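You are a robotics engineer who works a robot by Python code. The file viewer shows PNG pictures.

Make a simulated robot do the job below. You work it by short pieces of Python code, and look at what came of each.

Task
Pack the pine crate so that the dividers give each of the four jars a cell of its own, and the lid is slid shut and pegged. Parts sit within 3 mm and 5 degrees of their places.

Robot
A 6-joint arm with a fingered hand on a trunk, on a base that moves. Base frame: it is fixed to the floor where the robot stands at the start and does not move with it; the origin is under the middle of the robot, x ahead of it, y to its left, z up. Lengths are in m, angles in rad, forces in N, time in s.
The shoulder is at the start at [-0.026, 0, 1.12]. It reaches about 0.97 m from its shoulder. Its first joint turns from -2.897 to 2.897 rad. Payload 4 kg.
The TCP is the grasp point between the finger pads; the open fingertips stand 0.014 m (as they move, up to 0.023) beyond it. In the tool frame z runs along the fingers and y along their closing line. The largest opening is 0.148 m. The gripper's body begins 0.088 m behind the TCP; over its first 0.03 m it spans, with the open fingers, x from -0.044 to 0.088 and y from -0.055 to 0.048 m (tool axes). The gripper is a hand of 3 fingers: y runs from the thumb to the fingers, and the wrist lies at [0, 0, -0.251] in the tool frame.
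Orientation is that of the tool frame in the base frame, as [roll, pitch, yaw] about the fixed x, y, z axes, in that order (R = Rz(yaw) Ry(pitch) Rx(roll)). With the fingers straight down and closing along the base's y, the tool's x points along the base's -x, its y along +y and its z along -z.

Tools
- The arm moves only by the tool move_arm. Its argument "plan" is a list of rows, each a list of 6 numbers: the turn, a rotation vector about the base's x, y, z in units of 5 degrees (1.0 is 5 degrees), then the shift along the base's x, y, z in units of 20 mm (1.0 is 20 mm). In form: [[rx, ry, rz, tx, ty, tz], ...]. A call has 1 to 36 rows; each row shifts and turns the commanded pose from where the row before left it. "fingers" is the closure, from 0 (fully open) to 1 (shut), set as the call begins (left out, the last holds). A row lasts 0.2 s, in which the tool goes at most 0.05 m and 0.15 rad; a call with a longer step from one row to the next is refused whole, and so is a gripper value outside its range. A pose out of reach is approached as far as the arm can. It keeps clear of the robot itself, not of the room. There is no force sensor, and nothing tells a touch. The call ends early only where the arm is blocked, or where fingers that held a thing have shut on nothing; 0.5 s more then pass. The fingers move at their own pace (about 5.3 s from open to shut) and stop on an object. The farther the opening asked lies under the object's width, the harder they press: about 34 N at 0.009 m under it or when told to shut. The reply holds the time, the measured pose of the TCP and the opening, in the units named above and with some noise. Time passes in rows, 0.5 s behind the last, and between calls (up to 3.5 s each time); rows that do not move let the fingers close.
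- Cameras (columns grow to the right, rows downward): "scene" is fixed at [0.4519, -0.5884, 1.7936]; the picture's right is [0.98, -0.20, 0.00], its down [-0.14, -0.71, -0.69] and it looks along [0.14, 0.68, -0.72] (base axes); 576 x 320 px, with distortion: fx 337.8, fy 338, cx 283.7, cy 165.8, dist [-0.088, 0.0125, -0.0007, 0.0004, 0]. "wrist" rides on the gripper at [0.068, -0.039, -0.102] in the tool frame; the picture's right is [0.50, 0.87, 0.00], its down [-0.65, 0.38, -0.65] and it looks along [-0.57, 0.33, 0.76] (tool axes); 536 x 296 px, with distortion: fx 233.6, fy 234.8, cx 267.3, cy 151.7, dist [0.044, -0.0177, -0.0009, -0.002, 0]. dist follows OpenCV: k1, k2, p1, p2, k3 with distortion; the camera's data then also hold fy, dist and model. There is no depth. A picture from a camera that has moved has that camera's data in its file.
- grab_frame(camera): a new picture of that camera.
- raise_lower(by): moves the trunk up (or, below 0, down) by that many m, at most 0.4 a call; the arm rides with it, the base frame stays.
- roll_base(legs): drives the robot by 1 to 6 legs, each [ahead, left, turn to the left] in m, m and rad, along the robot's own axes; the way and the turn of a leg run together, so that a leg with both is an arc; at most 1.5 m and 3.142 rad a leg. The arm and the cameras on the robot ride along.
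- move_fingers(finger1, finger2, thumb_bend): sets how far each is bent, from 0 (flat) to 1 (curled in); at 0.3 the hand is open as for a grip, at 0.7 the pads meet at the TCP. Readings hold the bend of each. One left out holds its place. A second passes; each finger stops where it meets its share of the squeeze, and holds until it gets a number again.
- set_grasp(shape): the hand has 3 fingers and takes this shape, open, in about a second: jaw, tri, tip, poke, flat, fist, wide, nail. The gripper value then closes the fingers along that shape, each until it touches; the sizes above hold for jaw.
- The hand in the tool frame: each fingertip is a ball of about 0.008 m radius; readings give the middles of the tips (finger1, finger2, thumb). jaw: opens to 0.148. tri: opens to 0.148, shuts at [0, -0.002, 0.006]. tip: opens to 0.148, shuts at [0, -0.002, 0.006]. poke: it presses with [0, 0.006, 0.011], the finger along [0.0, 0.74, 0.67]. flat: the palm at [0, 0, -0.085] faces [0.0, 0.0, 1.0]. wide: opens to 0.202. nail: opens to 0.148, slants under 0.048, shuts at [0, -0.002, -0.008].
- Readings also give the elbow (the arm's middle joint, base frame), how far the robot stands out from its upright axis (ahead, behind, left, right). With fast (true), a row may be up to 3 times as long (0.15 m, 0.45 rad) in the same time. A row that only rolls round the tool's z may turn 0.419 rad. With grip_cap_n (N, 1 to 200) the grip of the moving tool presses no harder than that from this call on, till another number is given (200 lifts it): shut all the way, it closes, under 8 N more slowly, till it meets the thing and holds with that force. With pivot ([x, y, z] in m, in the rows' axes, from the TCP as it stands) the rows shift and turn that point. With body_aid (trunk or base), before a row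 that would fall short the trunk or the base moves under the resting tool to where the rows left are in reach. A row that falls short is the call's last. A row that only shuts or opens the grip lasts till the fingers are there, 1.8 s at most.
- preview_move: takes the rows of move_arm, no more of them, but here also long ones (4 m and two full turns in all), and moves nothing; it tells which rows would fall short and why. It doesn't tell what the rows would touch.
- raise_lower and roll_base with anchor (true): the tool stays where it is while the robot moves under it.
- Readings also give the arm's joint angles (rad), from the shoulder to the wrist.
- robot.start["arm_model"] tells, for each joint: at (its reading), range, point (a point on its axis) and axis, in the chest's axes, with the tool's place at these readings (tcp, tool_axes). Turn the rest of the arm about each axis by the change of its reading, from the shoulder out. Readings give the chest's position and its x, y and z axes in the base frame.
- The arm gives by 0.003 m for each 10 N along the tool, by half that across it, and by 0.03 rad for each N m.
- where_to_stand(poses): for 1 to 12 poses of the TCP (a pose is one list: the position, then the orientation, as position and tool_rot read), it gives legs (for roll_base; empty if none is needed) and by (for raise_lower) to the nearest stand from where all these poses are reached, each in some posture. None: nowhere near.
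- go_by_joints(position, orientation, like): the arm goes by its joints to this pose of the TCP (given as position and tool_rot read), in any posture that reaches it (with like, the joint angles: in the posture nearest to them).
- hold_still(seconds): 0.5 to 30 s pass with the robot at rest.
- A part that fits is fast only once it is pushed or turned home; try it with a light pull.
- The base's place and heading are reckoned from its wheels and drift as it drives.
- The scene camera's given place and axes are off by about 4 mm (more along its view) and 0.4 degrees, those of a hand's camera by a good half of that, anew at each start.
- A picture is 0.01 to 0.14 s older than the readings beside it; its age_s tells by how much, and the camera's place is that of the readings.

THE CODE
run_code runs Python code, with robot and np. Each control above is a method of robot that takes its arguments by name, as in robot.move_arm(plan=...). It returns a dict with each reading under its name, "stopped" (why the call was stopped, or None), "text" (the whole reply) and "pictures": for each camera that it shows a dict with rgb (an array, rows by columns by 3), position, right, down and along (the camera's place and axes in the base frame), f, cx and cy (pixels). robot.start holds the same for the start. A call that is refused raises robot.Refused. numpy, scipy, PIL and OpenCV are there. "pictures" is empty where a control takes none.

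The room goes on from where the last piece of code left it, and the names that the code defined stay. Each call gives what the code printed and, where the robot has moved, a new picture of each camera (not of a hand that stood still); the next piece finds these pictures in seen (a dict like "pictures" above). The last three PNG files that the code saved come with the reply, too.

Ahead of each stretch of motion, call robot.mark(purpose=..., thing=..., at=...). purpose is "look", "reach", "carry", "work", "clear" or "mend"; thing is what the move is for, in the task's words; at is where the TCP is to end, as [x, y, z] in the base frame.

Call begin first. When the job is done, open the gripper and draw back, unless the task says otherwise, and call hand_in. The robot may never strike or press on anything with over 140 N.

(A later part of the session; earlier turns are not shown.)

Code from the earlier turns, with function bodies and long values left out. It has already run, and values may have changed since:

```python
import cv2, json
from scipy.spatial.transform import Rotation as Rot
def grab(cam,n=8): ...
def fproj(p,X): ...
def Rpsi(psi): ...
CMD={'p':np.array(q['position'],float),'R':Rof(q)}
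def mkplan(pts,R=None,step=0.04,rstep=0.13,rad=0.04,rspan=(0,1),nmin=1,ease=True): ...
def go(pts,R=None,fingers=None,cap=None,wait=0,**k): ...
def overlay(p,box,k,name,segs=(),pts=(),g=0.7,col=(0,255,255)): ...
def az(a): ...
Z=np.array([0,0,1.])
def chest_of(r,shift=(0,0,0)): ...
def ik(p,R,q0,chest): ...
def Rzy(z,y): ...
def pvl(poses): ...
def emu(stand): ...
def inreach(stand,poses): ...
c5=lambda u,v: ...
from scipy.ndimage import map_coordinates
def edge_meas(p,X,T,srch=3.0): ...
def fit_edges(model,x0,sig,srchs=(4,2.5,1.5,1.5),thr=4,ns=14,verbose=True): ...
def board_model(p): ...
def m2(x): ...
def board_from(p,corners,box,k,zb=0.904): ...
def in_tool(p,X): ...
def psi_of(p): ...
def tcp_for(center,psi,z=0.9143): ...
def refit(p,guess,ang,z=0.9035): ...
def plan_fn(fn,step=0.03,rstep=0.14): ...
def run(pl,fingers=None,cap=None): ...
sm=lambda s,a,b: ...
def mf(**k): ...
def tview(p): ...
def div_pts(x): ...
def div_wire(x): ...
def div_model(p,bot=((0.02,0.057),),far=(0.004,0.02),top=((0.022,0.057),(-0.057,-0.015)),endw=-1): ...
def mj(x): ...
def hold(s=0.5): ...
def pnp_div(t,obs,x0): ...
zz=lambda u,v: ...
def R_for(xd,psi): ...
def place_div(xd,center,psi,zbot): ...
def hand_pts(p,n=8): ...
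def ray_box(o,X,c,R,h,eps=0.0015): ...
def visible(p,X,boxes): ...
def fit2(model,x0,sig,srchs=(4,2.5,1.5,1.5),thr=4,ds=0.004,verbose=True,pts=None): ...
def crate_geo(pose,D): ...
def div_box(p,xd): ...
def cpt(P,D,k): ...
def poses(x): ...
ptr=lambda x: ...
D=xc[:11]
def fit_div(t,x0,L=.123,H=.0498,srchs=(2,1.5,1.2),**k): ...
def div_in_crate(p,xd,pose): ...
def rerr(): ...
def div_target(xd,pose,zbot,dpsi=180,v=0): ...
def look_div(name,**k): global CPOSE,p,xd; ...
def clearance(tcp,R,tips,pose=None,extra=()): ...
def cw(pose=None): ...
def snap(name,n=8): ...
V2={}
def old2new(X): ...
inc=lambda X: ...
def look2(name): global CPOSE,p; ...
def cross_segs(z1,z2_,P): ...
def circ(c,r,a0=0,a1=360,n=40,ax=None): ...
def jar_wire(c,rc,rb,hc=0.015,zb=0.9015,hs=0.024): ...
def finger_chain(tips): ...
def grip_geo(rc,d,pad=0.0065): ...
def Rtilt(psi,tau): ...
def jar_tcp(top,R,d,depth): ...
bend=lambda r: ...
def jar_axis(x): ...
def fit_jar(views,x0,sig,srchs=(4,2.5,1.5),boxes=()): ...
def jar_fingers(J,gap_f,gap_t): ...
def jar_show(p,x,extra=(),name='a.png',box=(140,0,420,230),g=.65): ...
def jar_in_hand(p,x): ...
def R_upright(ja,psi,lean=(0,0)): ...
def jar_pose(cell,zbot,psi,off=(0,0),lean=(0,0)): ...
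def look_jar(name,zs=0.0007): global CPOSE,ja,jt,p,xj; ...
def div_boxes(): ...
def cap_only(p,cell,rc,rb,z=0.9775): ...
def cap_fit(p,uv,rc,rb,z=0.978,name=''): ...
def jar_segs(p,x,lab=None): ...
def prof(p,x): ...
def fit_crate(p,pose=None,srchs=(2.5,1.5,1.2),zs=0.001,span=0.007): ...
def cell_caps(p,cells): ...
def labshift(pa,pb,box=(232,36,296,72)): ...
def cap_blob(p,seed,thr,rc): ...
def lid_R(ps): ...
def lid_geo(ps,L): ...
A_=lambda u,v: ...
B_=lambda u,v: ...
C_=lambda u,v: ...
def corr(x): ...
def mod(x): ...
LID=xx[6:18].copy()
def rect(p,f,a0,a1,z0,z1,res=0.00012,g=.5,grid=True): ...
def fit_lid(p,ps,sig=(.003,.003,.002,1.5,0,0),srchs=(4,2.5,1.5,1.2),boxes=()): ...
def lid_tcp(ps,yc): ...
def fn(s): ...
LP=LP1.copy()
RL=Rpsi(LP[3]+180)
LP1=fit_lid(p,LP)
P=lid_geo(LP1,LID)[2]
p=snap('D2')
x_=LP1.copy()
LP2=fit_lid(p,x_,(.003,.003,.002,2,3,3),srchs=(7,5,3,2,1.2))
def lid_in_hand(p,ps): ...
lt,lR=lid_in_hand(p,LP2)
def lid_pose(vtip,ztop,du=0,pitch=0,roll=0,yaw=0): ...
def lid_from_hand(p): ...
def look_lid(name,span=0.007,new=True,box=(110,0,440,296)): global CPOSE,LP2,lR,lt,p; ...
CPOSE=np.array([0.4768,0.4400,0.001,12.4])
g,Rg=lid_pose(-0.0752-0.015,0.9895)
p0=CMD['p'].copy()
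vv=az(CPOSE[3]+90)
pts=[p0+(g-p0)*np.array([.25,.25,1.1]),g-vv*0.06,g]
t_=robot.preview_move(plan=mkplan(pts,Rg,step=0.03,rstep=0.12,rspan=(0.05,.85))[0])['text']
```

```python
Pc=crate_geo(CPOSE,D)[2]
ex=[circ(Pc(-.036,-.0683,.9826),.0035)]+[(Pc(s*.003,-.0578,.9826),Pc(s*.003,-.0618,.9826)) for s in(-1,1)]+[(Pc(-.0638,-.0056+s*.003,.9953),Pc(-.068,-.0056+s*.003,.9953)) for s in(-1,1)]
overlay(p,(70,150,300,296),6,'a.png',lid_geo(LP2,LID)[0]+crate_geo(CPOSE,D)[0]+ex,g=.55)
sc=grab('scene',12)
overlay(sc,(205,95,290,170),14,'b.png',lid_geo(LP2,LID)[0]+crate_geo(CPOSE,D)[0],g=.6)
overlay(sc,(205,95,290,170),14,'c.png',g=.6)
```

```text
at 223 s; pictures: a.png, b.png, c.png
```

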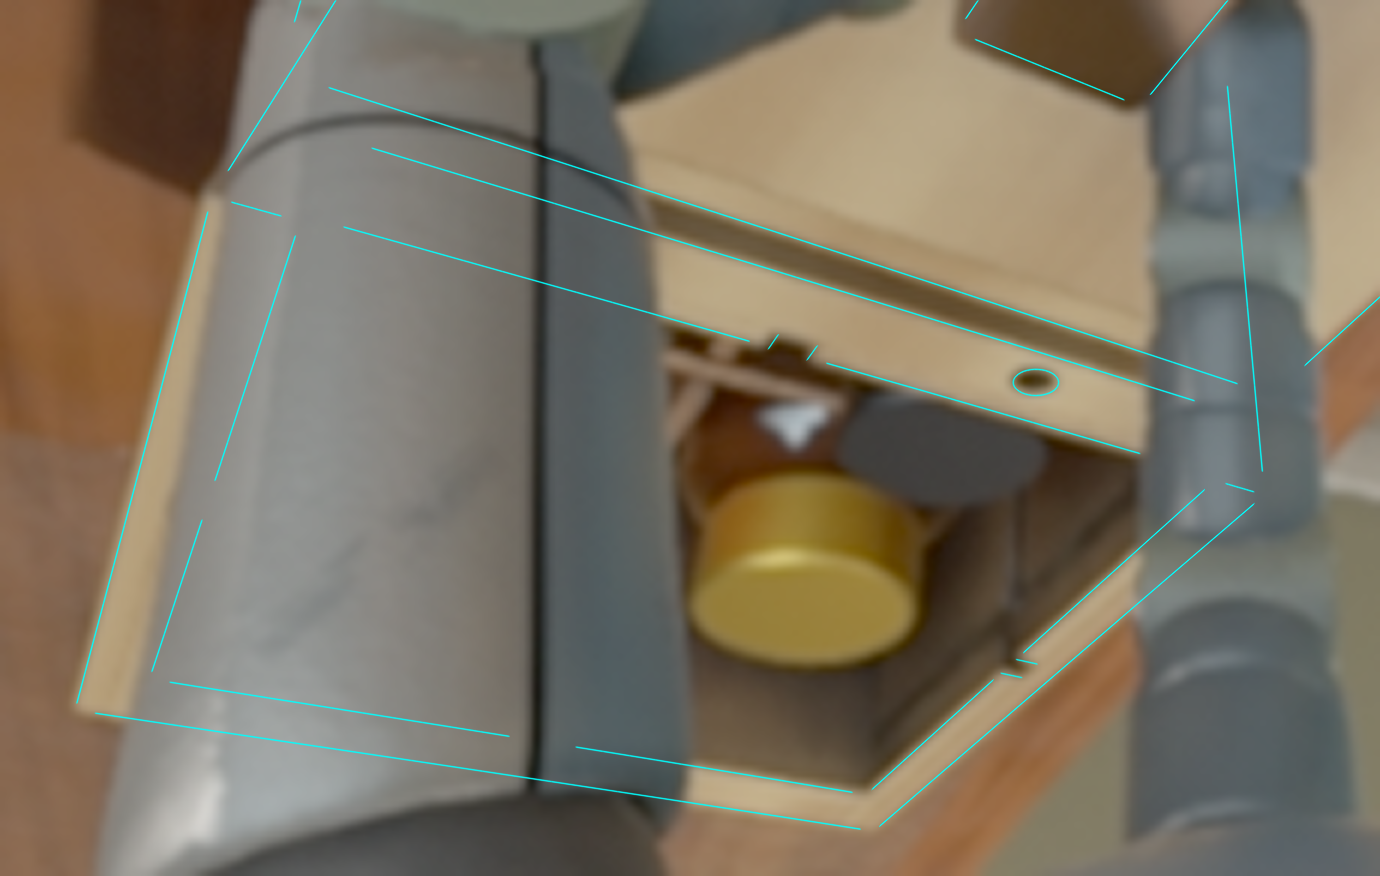

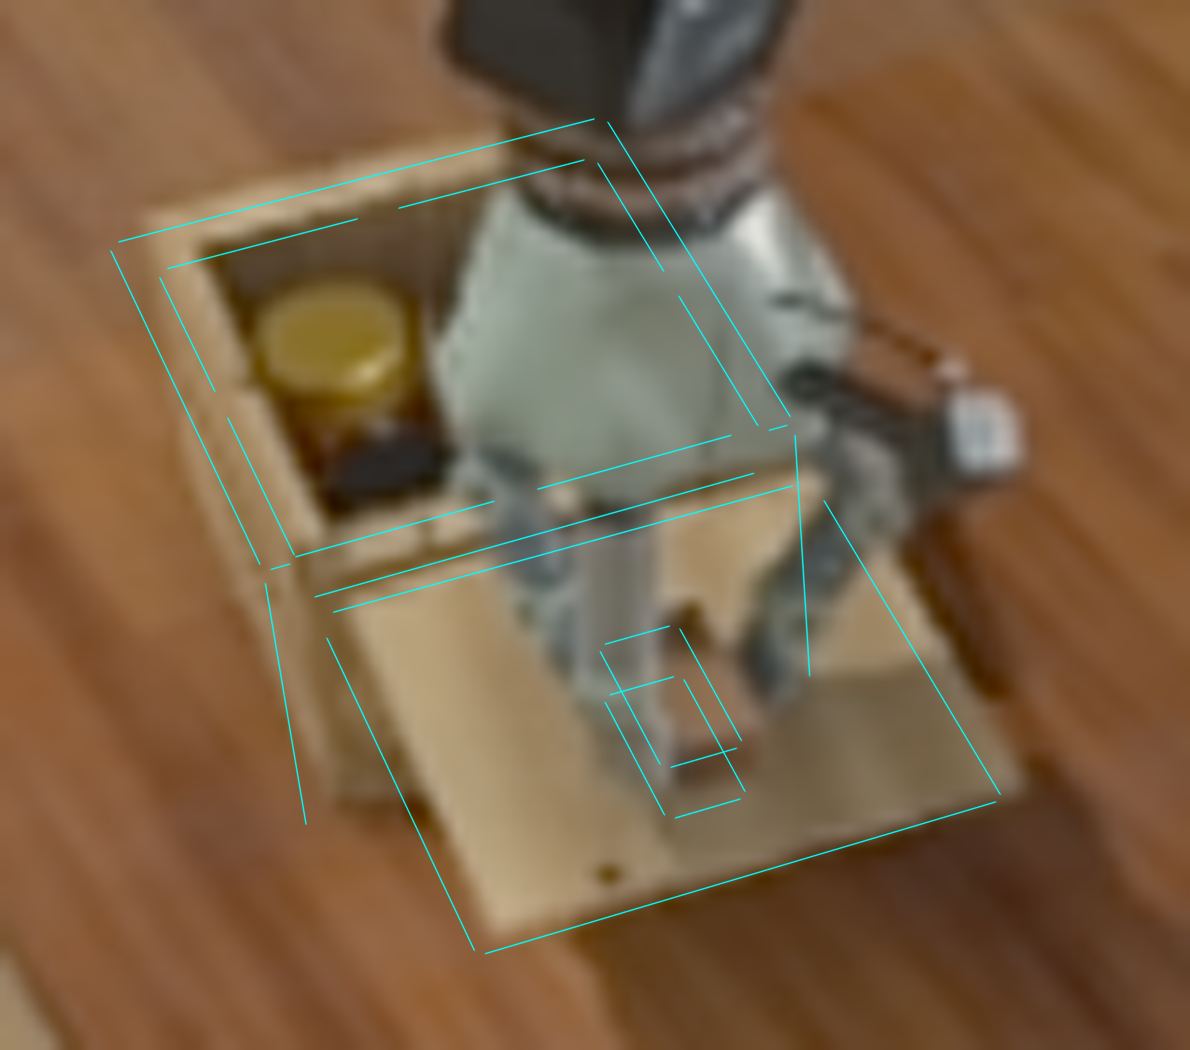

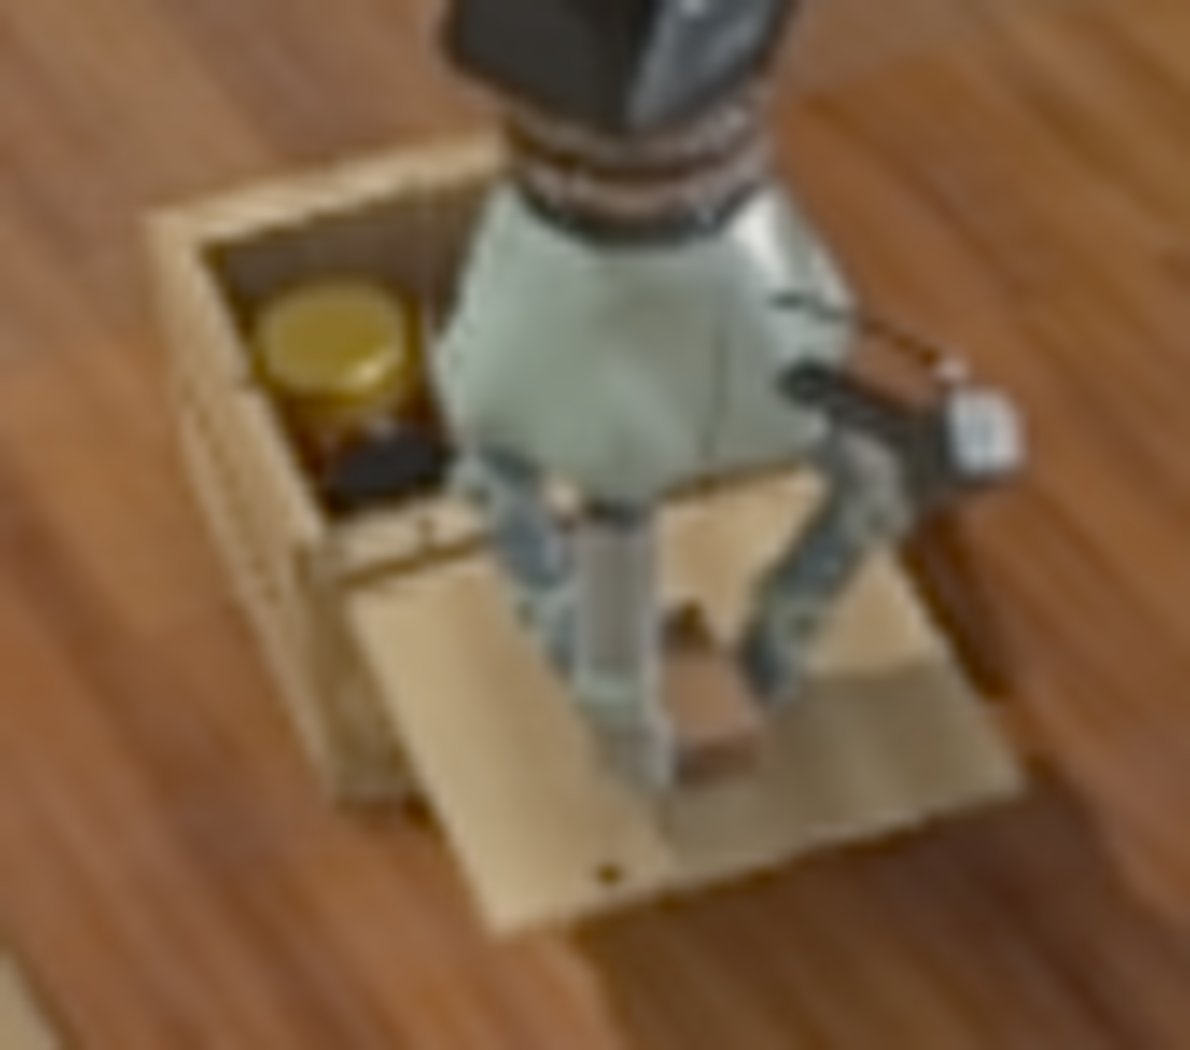

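```python
def scene_off(sc,A,B,sh=(1.8,-1.5),n=8):
    X=np.linspace(A,B,n);uv=fproj(sc,X)+sh;t=uv[-1]-uv[0];t/=np.linalg.norm(t);nn=np.array([-t[1],t[0]]);s=np.arange(-1.6,1.61,.05);g=sc['f32'].mean(2);o=[]
    for q in uv:
        pr=np.mean([map_coordinates(g,[(q+k*t)[1]+s*nn[1],(q+k*t)[0]+s*nn[0]],order=3) for k in(-1.5,-1,-.5,0,.5,1,1.5)],0);o.append(s[np.argmax(np.abs(np.gradient(pr)))])
    return np.round(o,2)
Pl=lid_geo(LP2,LID)[2]
print(scene_off(sc,Pl(-.0677,.01,0),Pl(-.0677,.115,0)));print(scene_off(sc,Pc(-.0638,-.045,.9953),Pc(-.0638,.05,.9953)))
CPOSE=CPOSE+[0.0007,0.0005,0,0]
g,Rg=lid_pose(-0.0752-0.003,0.9900,pitch=0.4)
print(g-CMD['p'])
go([g],Rg,step=0.005);look_lid('D4',span=0.004,box=(70,0,420,296))
sc=grab('scene',12);Pl=lid_geo(LP2,LID)[2];Pc=crate_geo(CPOSE,D)[2]
print(scene_off(sc,Pl(-.0677,.01,0),Pl(-.0677,.115,0)));print(scene_off(sc,Pc(-.0638,-.045,.9953),Pc(-.0638,.05,.9953)))
overlay(sc,(205,95,290,170),14,'c.png',g=.6)
```

```text
[-0.4  -0.4  -0.4  -0.45 -0.4  -0.3  -0.15 -0.1 ]
[0.5  0.5  0.55 0.6  0.8  0.9  0.95 0.85]
[-0.0046  0.0107  0.0004]
t 223.8 stop None pos [0.5045, 0.281, 1.0079] err mm [ 1.5  1.  -0.7] psi -165.99 rot err deg [-0.01  0.05 -0.2 ] 
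  w 0.0213 bend [0.65, 0.65, 0.61] tips [[0.0144, 0.0099, 0.0058], [-0.0164, 0.0089, 0.0047], [0.0004, -0.0233, 0.0058]] q [-0.415, 0.318, 0.0, 1.792, -0.058, 0.944, -2.585]
n/mad [(79, 0.32)] sd [0.0001 0.0001 0.0002 0.0906 0.138  0.1718]
lid [ 0.5207  0.2324  0.9903 12.4956  0.2576  0.0926]
n/mad [(65, 0.1)] sd [0.0005 0.0006 0.0004 0.212 ]
crate [ 0.4759  0.439   0.0016 12.568 ]
tipL [-68.7 -78.2 989.5] tipR [ 66.7 -78.4 989.2] tail [  -1.2 -211.4  988.8] yaw -0.07
[-0.75 -0.75 -0.8  -0.75 -0.65 -0.5  -0.45 -0.45]
[0.   0.   0.05 0.15 0.3  0.45 0.5  0.4 ]
at 224 s; pictures: scene, wrist, a.png, c.png
```

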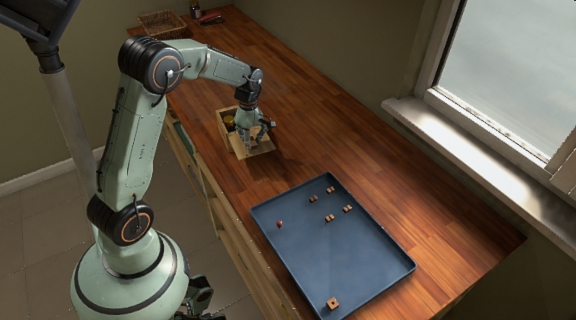

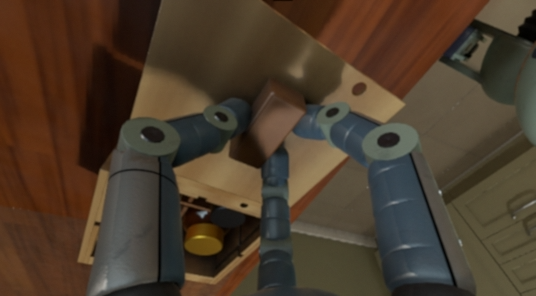

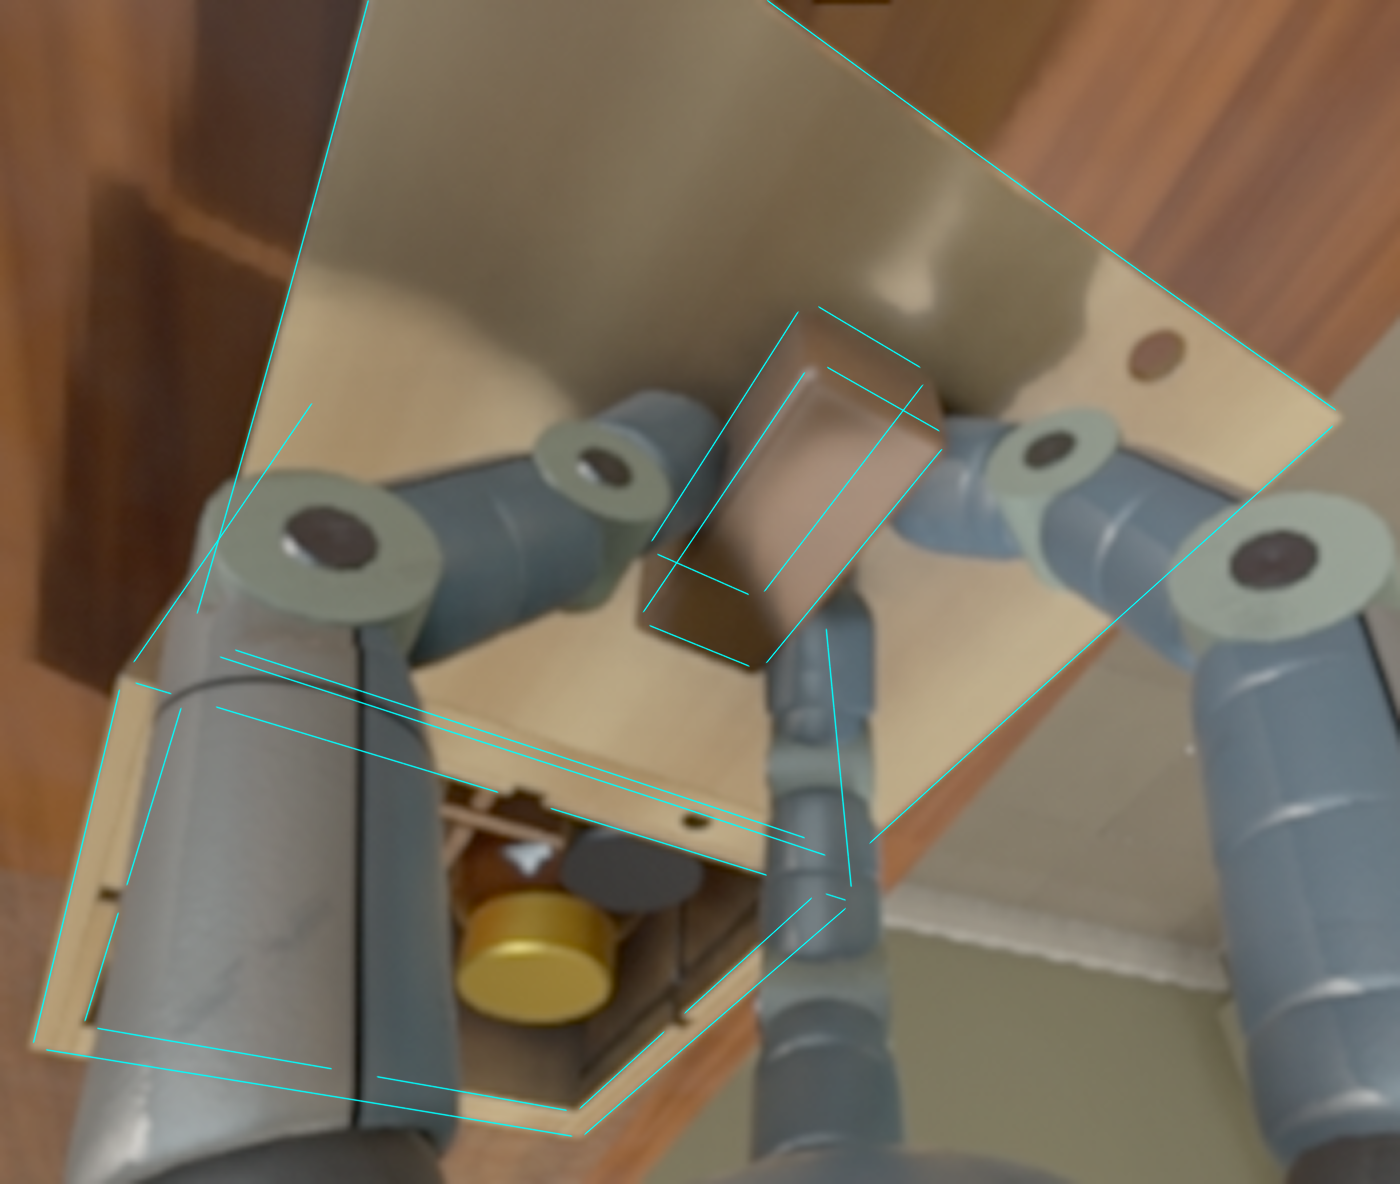

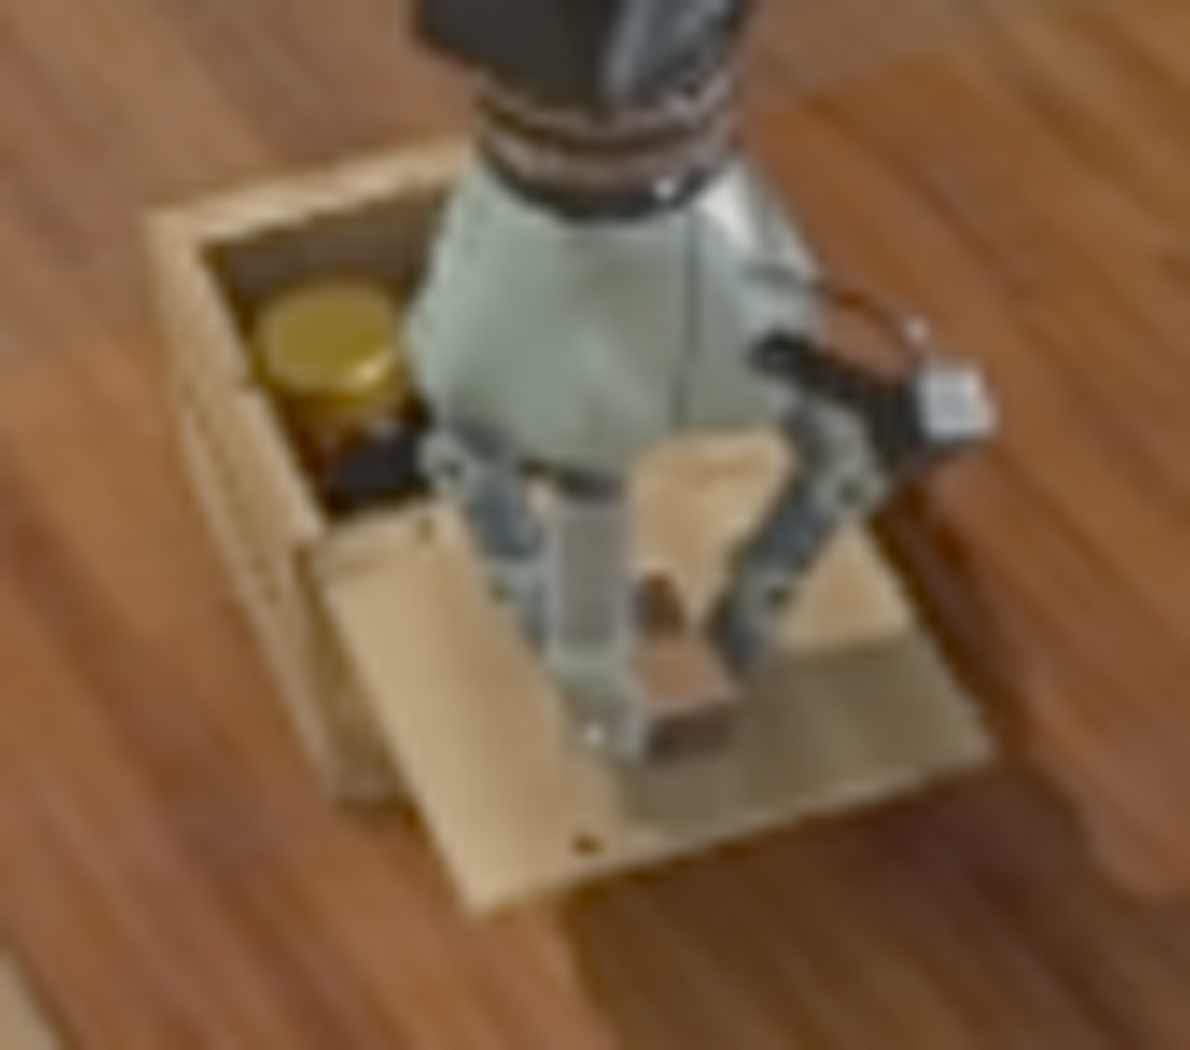

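```python
robot.mark(purpose='work',thing='lid',at=list(lid_pose(0.0578,0.988)[0]))
g1,Rg=lid_pose(-0.0752+0.003,0.9896,du=-0.3,pitch=0.3)
g2,_=lid_pose(-0.0752+0.012,0.9883,du=-0.2,pitch=0.3)
g3,_=lid_pose(-0.0752+0.022,0.9882,du=-0.2,pitch=0.3)
go([g1,g2,g3],Rg,step=0.004,rad=0.002);look_lid('D5',span=0.004,box=(70,0,420,296))
sc=grab('scene',12);Pl=lid_geo(LP2,LID)[2];Pc=crate_geo(CPOSE,D)[2]
overlay(sc,(205,95,290,170),14,'c.png',g=.6)
```

```text
t 231.4 stop None pos [0.3054, 0.2599, 1.0065] err mm [ 1.9 -1.3 -0.9] psi -166.05 rot err deg [-0.16  0.23 -0.33] 
  w 0.0213 bend [0.65, 0.64, 0.61] tips [[0.0144, 0.0099, 0.0058], [-0.0164, 0.0089, 0.0047], [0.0004, -0.0233, 0.0058]] q [-0.789, 0.042, 0.0, 2.257, -0.106, 0.78, -2.169]
n/mad [(86, 0.27)] sd [0.0001 0.0001 0.0002 0.1001 0.1253 0.1778]
lid [ 0.3213  0.2142  0.9892 12.8113  0.1437 -0.3014]
n/mad [(33, 0.1)] sd [0.0004 0.0017 0.0009 0.2312]
crate [ 0.4756  0.4426  0.0022 12.7603]
tipL [-268.8  -55.6  987.1] tipR [-133.4  -55.5  987.8] tail [-201.  -188.7  987.1] yaw 0.05
at 231 s; pictures: scene, wrist, a.png, c.png
```

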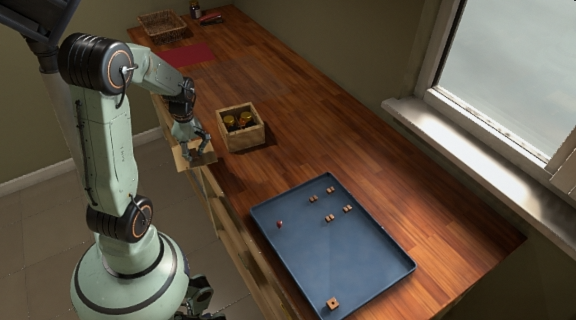

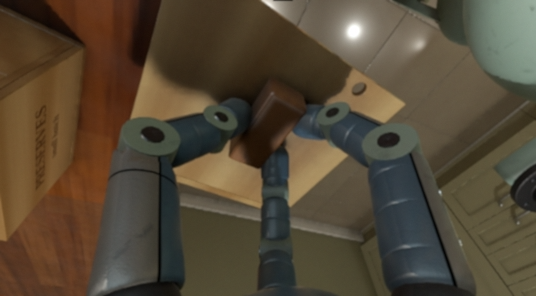

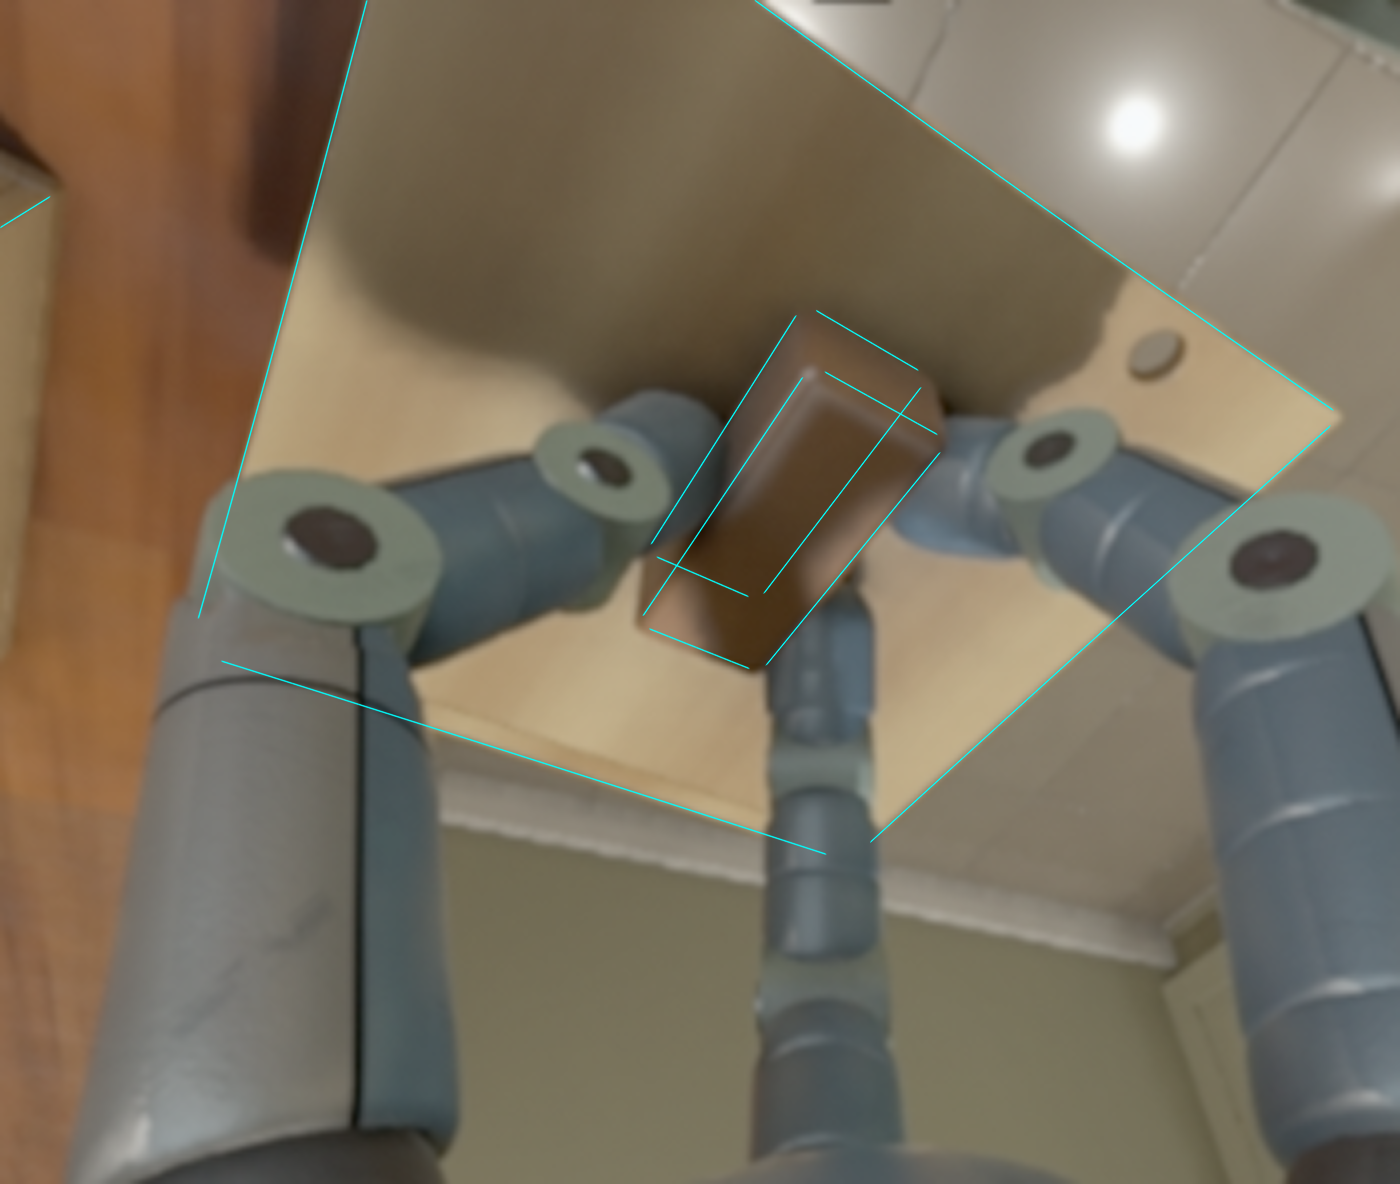

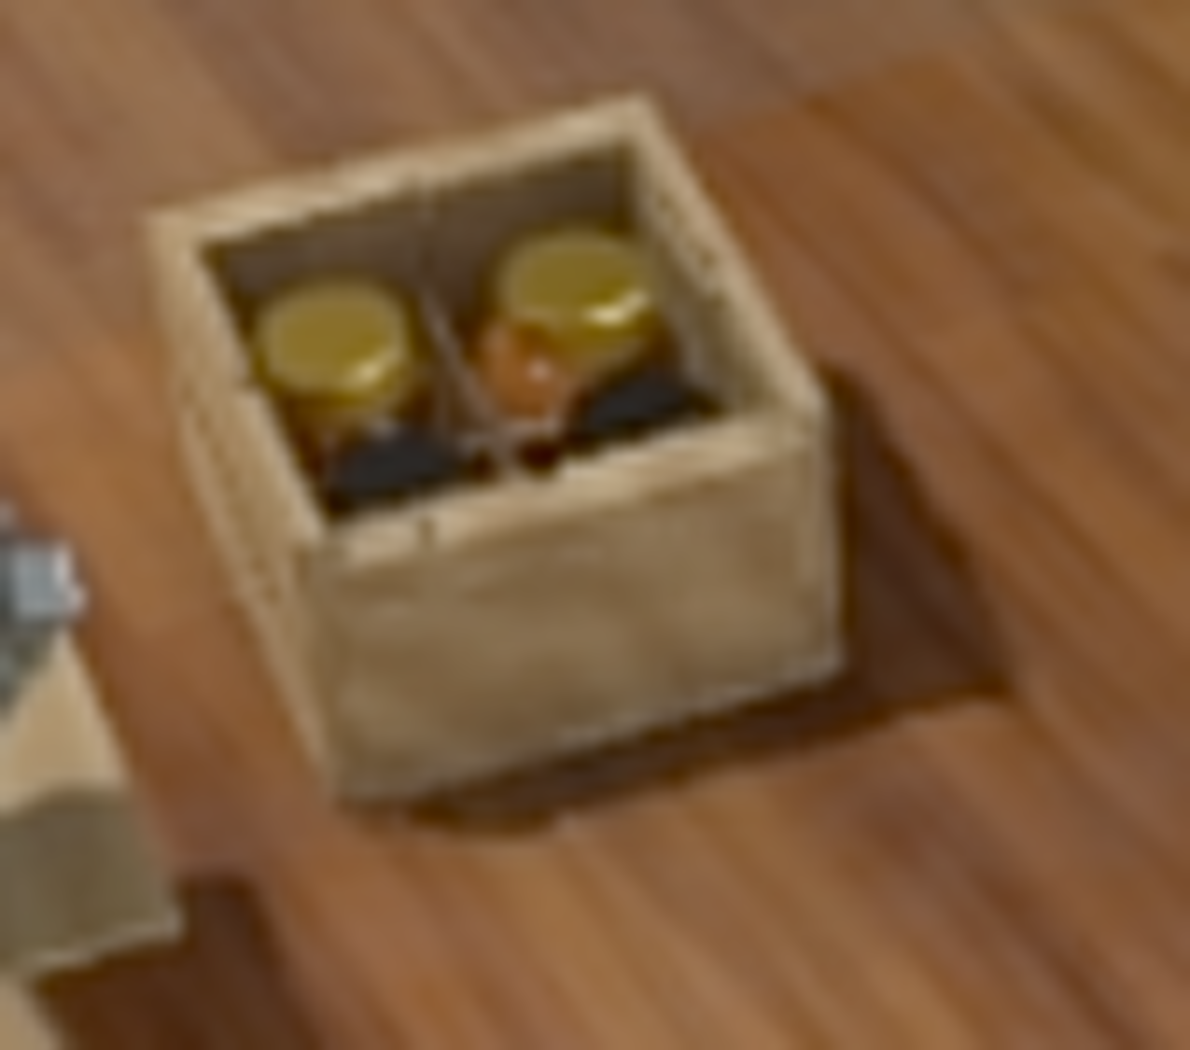

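```python
CPOSE=np.array([0.4759,0.439,0.0016,12.568]);lt,lR=lid_in_hand(V2['D4'],np.array([0.5207,0.2324,0.9903,12.4956,0.2576,0.0]))
g,Rg=lid_pose(-0.0752-0.004,0.9897,du=-0.0002,pitch=0.3)
ga,_=lid_pose(-0.0752-0.035,0.9897,du=-0.17,pitch=0.3)
gb,_=lid_pose(-0.0752-0.035,0.9897,du=0.0,pitch=0.3)
print(CMD['p'],ga,gb,g,V2['D4']['tcp']);assert np.linalg.norm(g-V2['D4']['tcp'])<0.003
robot.mark(purpose='mend',thing='lid',at=list(g))
go([ga,gb,g],Rg,step=0.02,rad=0.02);look_lid('D6',span=0.004,box=(70,0,420,296))
sc=grab('scene',12);Pl=lid_geo(LP2,LID)[2];Pc=crate_geo(CPOSE,D)[2]
print(scene_off(sc,Pl(-.0677,.01,0),Pl(-.0677,.115,0)));print(scene_off(sc,Pc(-.0638,-.045,.9953),Pc(-.0638,.05,.9953)))
overlay(sc,(205,95,290,170),14,'c.png',g=.6)
```

```text
[0.3035 0.2612 1.0074] [0.3452 0.2121 1.0089] [0.5111 0.2491 1.0089] [0.5042 0.2794 1.0089] [0.503  0.28   1.0086]
t 234.7 stop None pos [0.507, 0.2775, 1.0081] err mm [ 2.8 -1.9 -0.8] psi -166.05 rot err deg [-0.14  0.14 -0.33] 
  w 0.0213 bend [0.65, 0.64, 0.61] tips [[0.0144, 0.0099, 0.0058], [-0.0164, 0.0089, 0.0047], [0.0004, -0.0233, 0.0058]] q [-0.41, 0.318, 0.0, 1.792, -0.056, 0.944, -2.59]
n/mad [(78, 0.29)] sd [0.0001 0.0001 0.0002 0.0904 0.1413 0.1745]
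lid [ 0.5219  0.2318  0.9907 12.5753  0.2068 -0.0831]
n/mad [(66, 0.1)] sd [0.0006 0.0006 0.0004 0.2106]
crate [ 0.4755  0.4403  0.0021 12.6701]
tipL [-67.9 -80.5 989. ] tipR [ 67.5 -80.7 989.2] tail [  -0.4 -213.7  988.6] yaw -0.09
[-0.65 -0.7  -0.7  -0.7  -0.65 -0.45 -0.4  -0.4 ]
[-0.05  0.    0.05  0.15  0.35  0.5   0.5   0.45]
at 235 s; pictures: scene, wrist, a.png, c.png
```

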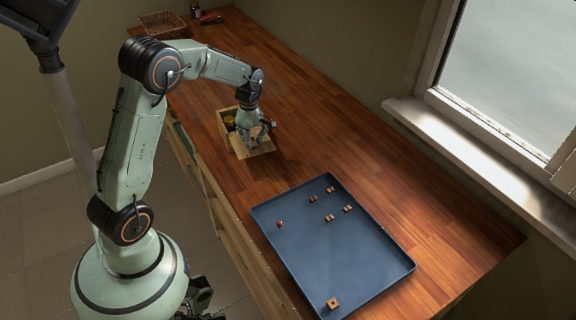

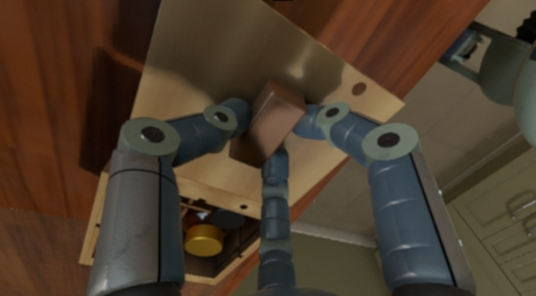

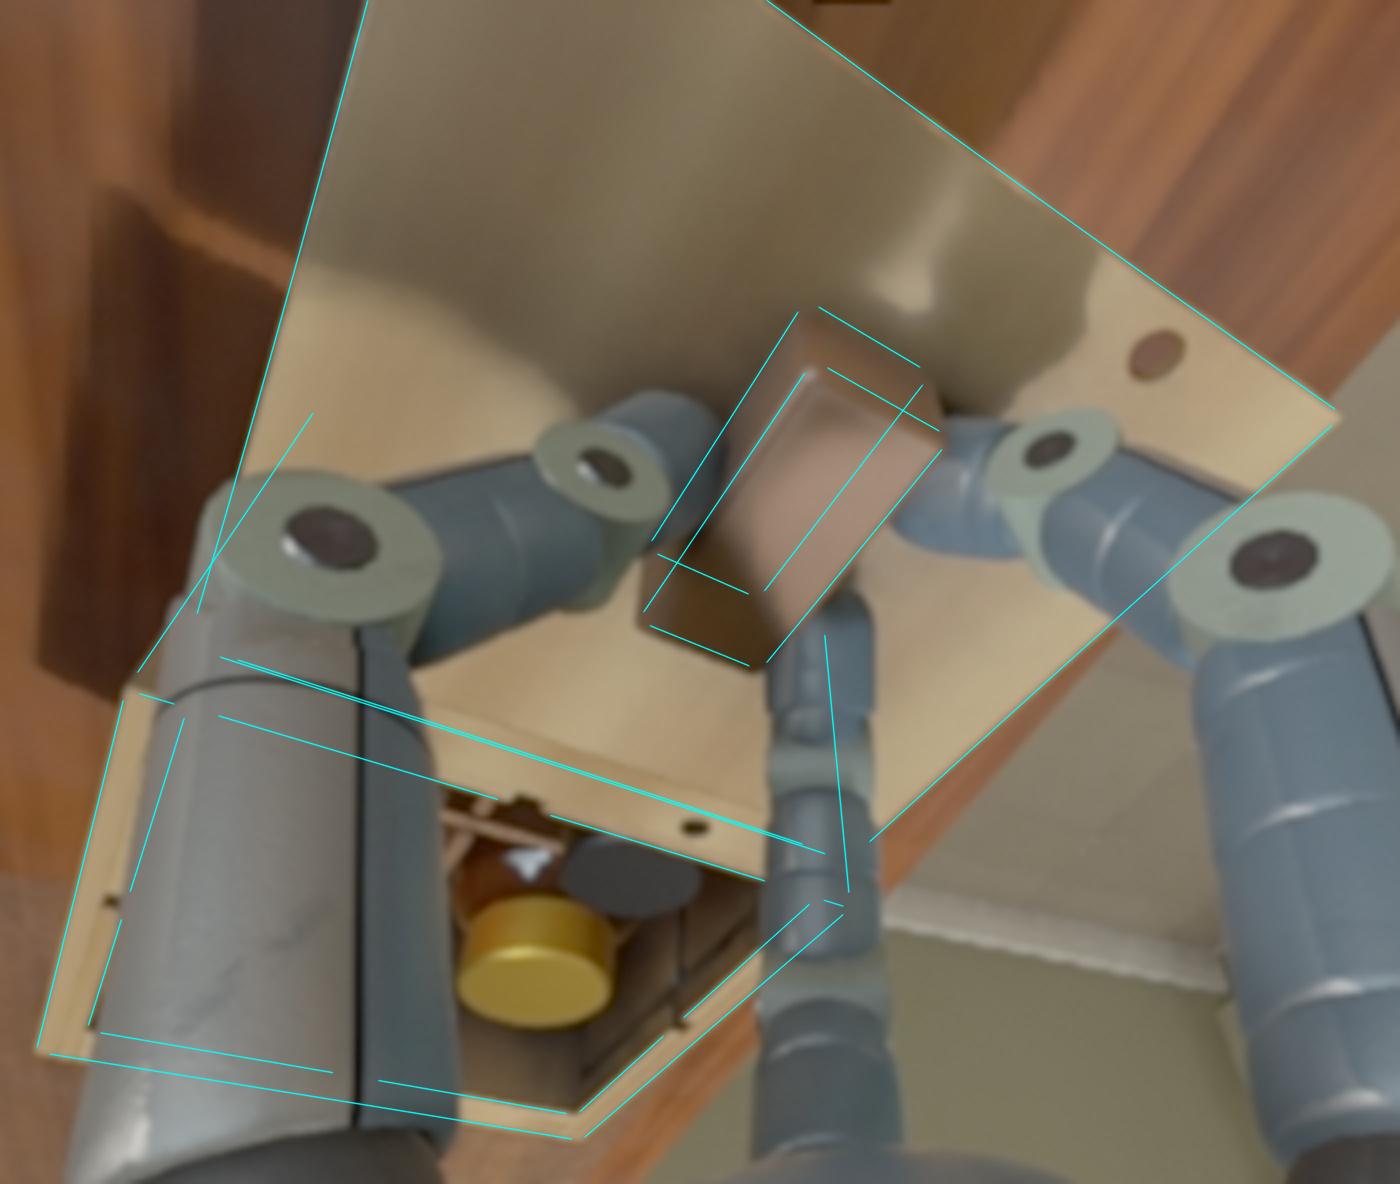

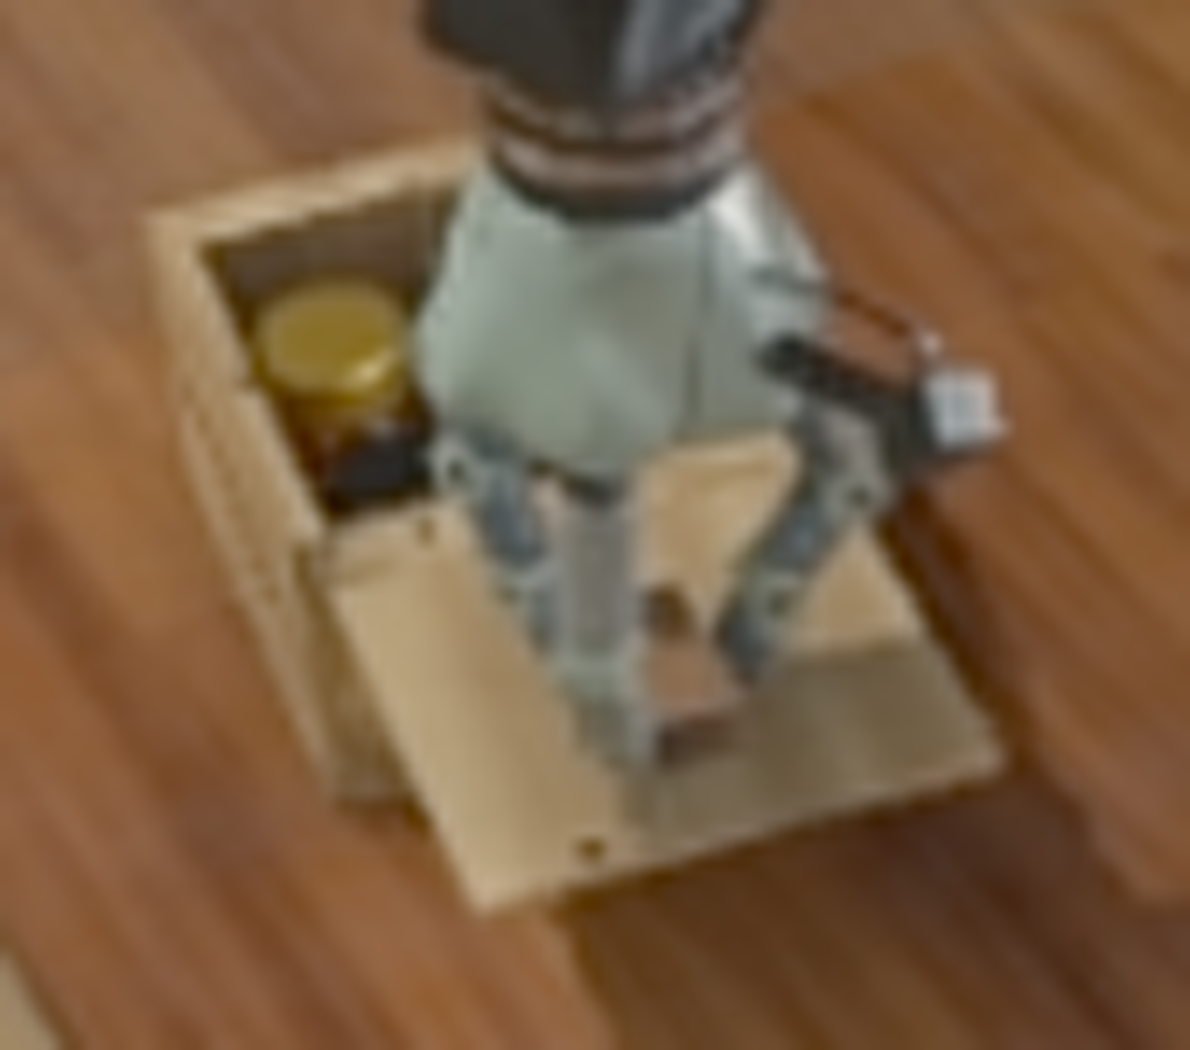

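```python
robot.mark(purpose='work',thing='lid',at=list(lid_pose(0.0578,0.988)[0]))
SC0=sc
def crate_shift(sc):
    def hp(s):return cv2.resize(s['f32'].mean(2).astype(np.float32),None,fx=10,fy=10,interpolation=cv2.INTER_CUBIC)
    a,b=hp(SC0),hp(sc);x0,y0,x1,y1=2130,1060,2260,1220;m=cv2.matchTemplate(b[y0-80:y1+80,x0-80:x1+80],a[y0:y1,x0:x1],cv2.TM_CCOEFF_NORMED);_,mx,_,l=cv2.minMaxLoc(m);return (np.array(l)-80)/10,round(mx,3)
g1,Rg=lid_pose(-0.0752+0.003,0.9893,du=-0.0002,pitch=0.25)
g2,_=lid_pose(-0.0752+0.012,0.9882,du=-0.0002,pitch=0.25)
g3,_=lid_pose(-0.0752+0.020,0.9881,du=-0.0002,pitch=0.25)
print(g1-CMD['p'],g3-CMD['p']);assert np.linalg.norm(g3-CMD['p'])<0.03
go([g1,g2,g3],Rg,step=0.004,rad=0.002);look_lid('D7',span=0.004,box=(70,0,420,296))
sc=grab('scene',12);print(crate_shift(sc))
overlay(sc,(205,95,290,170),14,'c.png',g=.6)
```

```text
[-0.0017  0.0082  0.0001] [-0.0054  0.0248 -0.0011]
t 236.9 stop None pos [0.5014, 0.3028, 1.0071] err mm [ 2.6 -1.3 -0.8] psi -166.05 rot err deg [-0.19 -0.07 -0.42] 
  w 0.0213 bend [0.65, 0.64, 0.61] tips [[0.0144, 0.0099, 0.0058], [-0.0164, 0.0089, 0.0047], [0.0004, -0.0233, 0.0058]] q [-0.454, 0.351, 0.0, 1.742, -0.059, 0.962, -2.546]
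n/mad [(78, 0.19)] sd [0.0001 0.0001 0.0002 0.1084 0.1362 0.1775]
lid [ 0.5168  0.2572  0.9898 13.129   0.1065 -0.2611]
n/mad [(50, 0.1)] sd [0.0007 0.0008 0.0005 0.2168]
crate [ 0.4747  0.4402  0.0021 12.8715]
tipL [-68.1 -55.  987.6] tipR [ 67.3 -54.4 988.3] tail [   0.2 -187.8  987.7] yaw 0.26
(array([0., 0.]), 1.0)
at 237 s; pictures: scene, wrist, a.png, c.png
```

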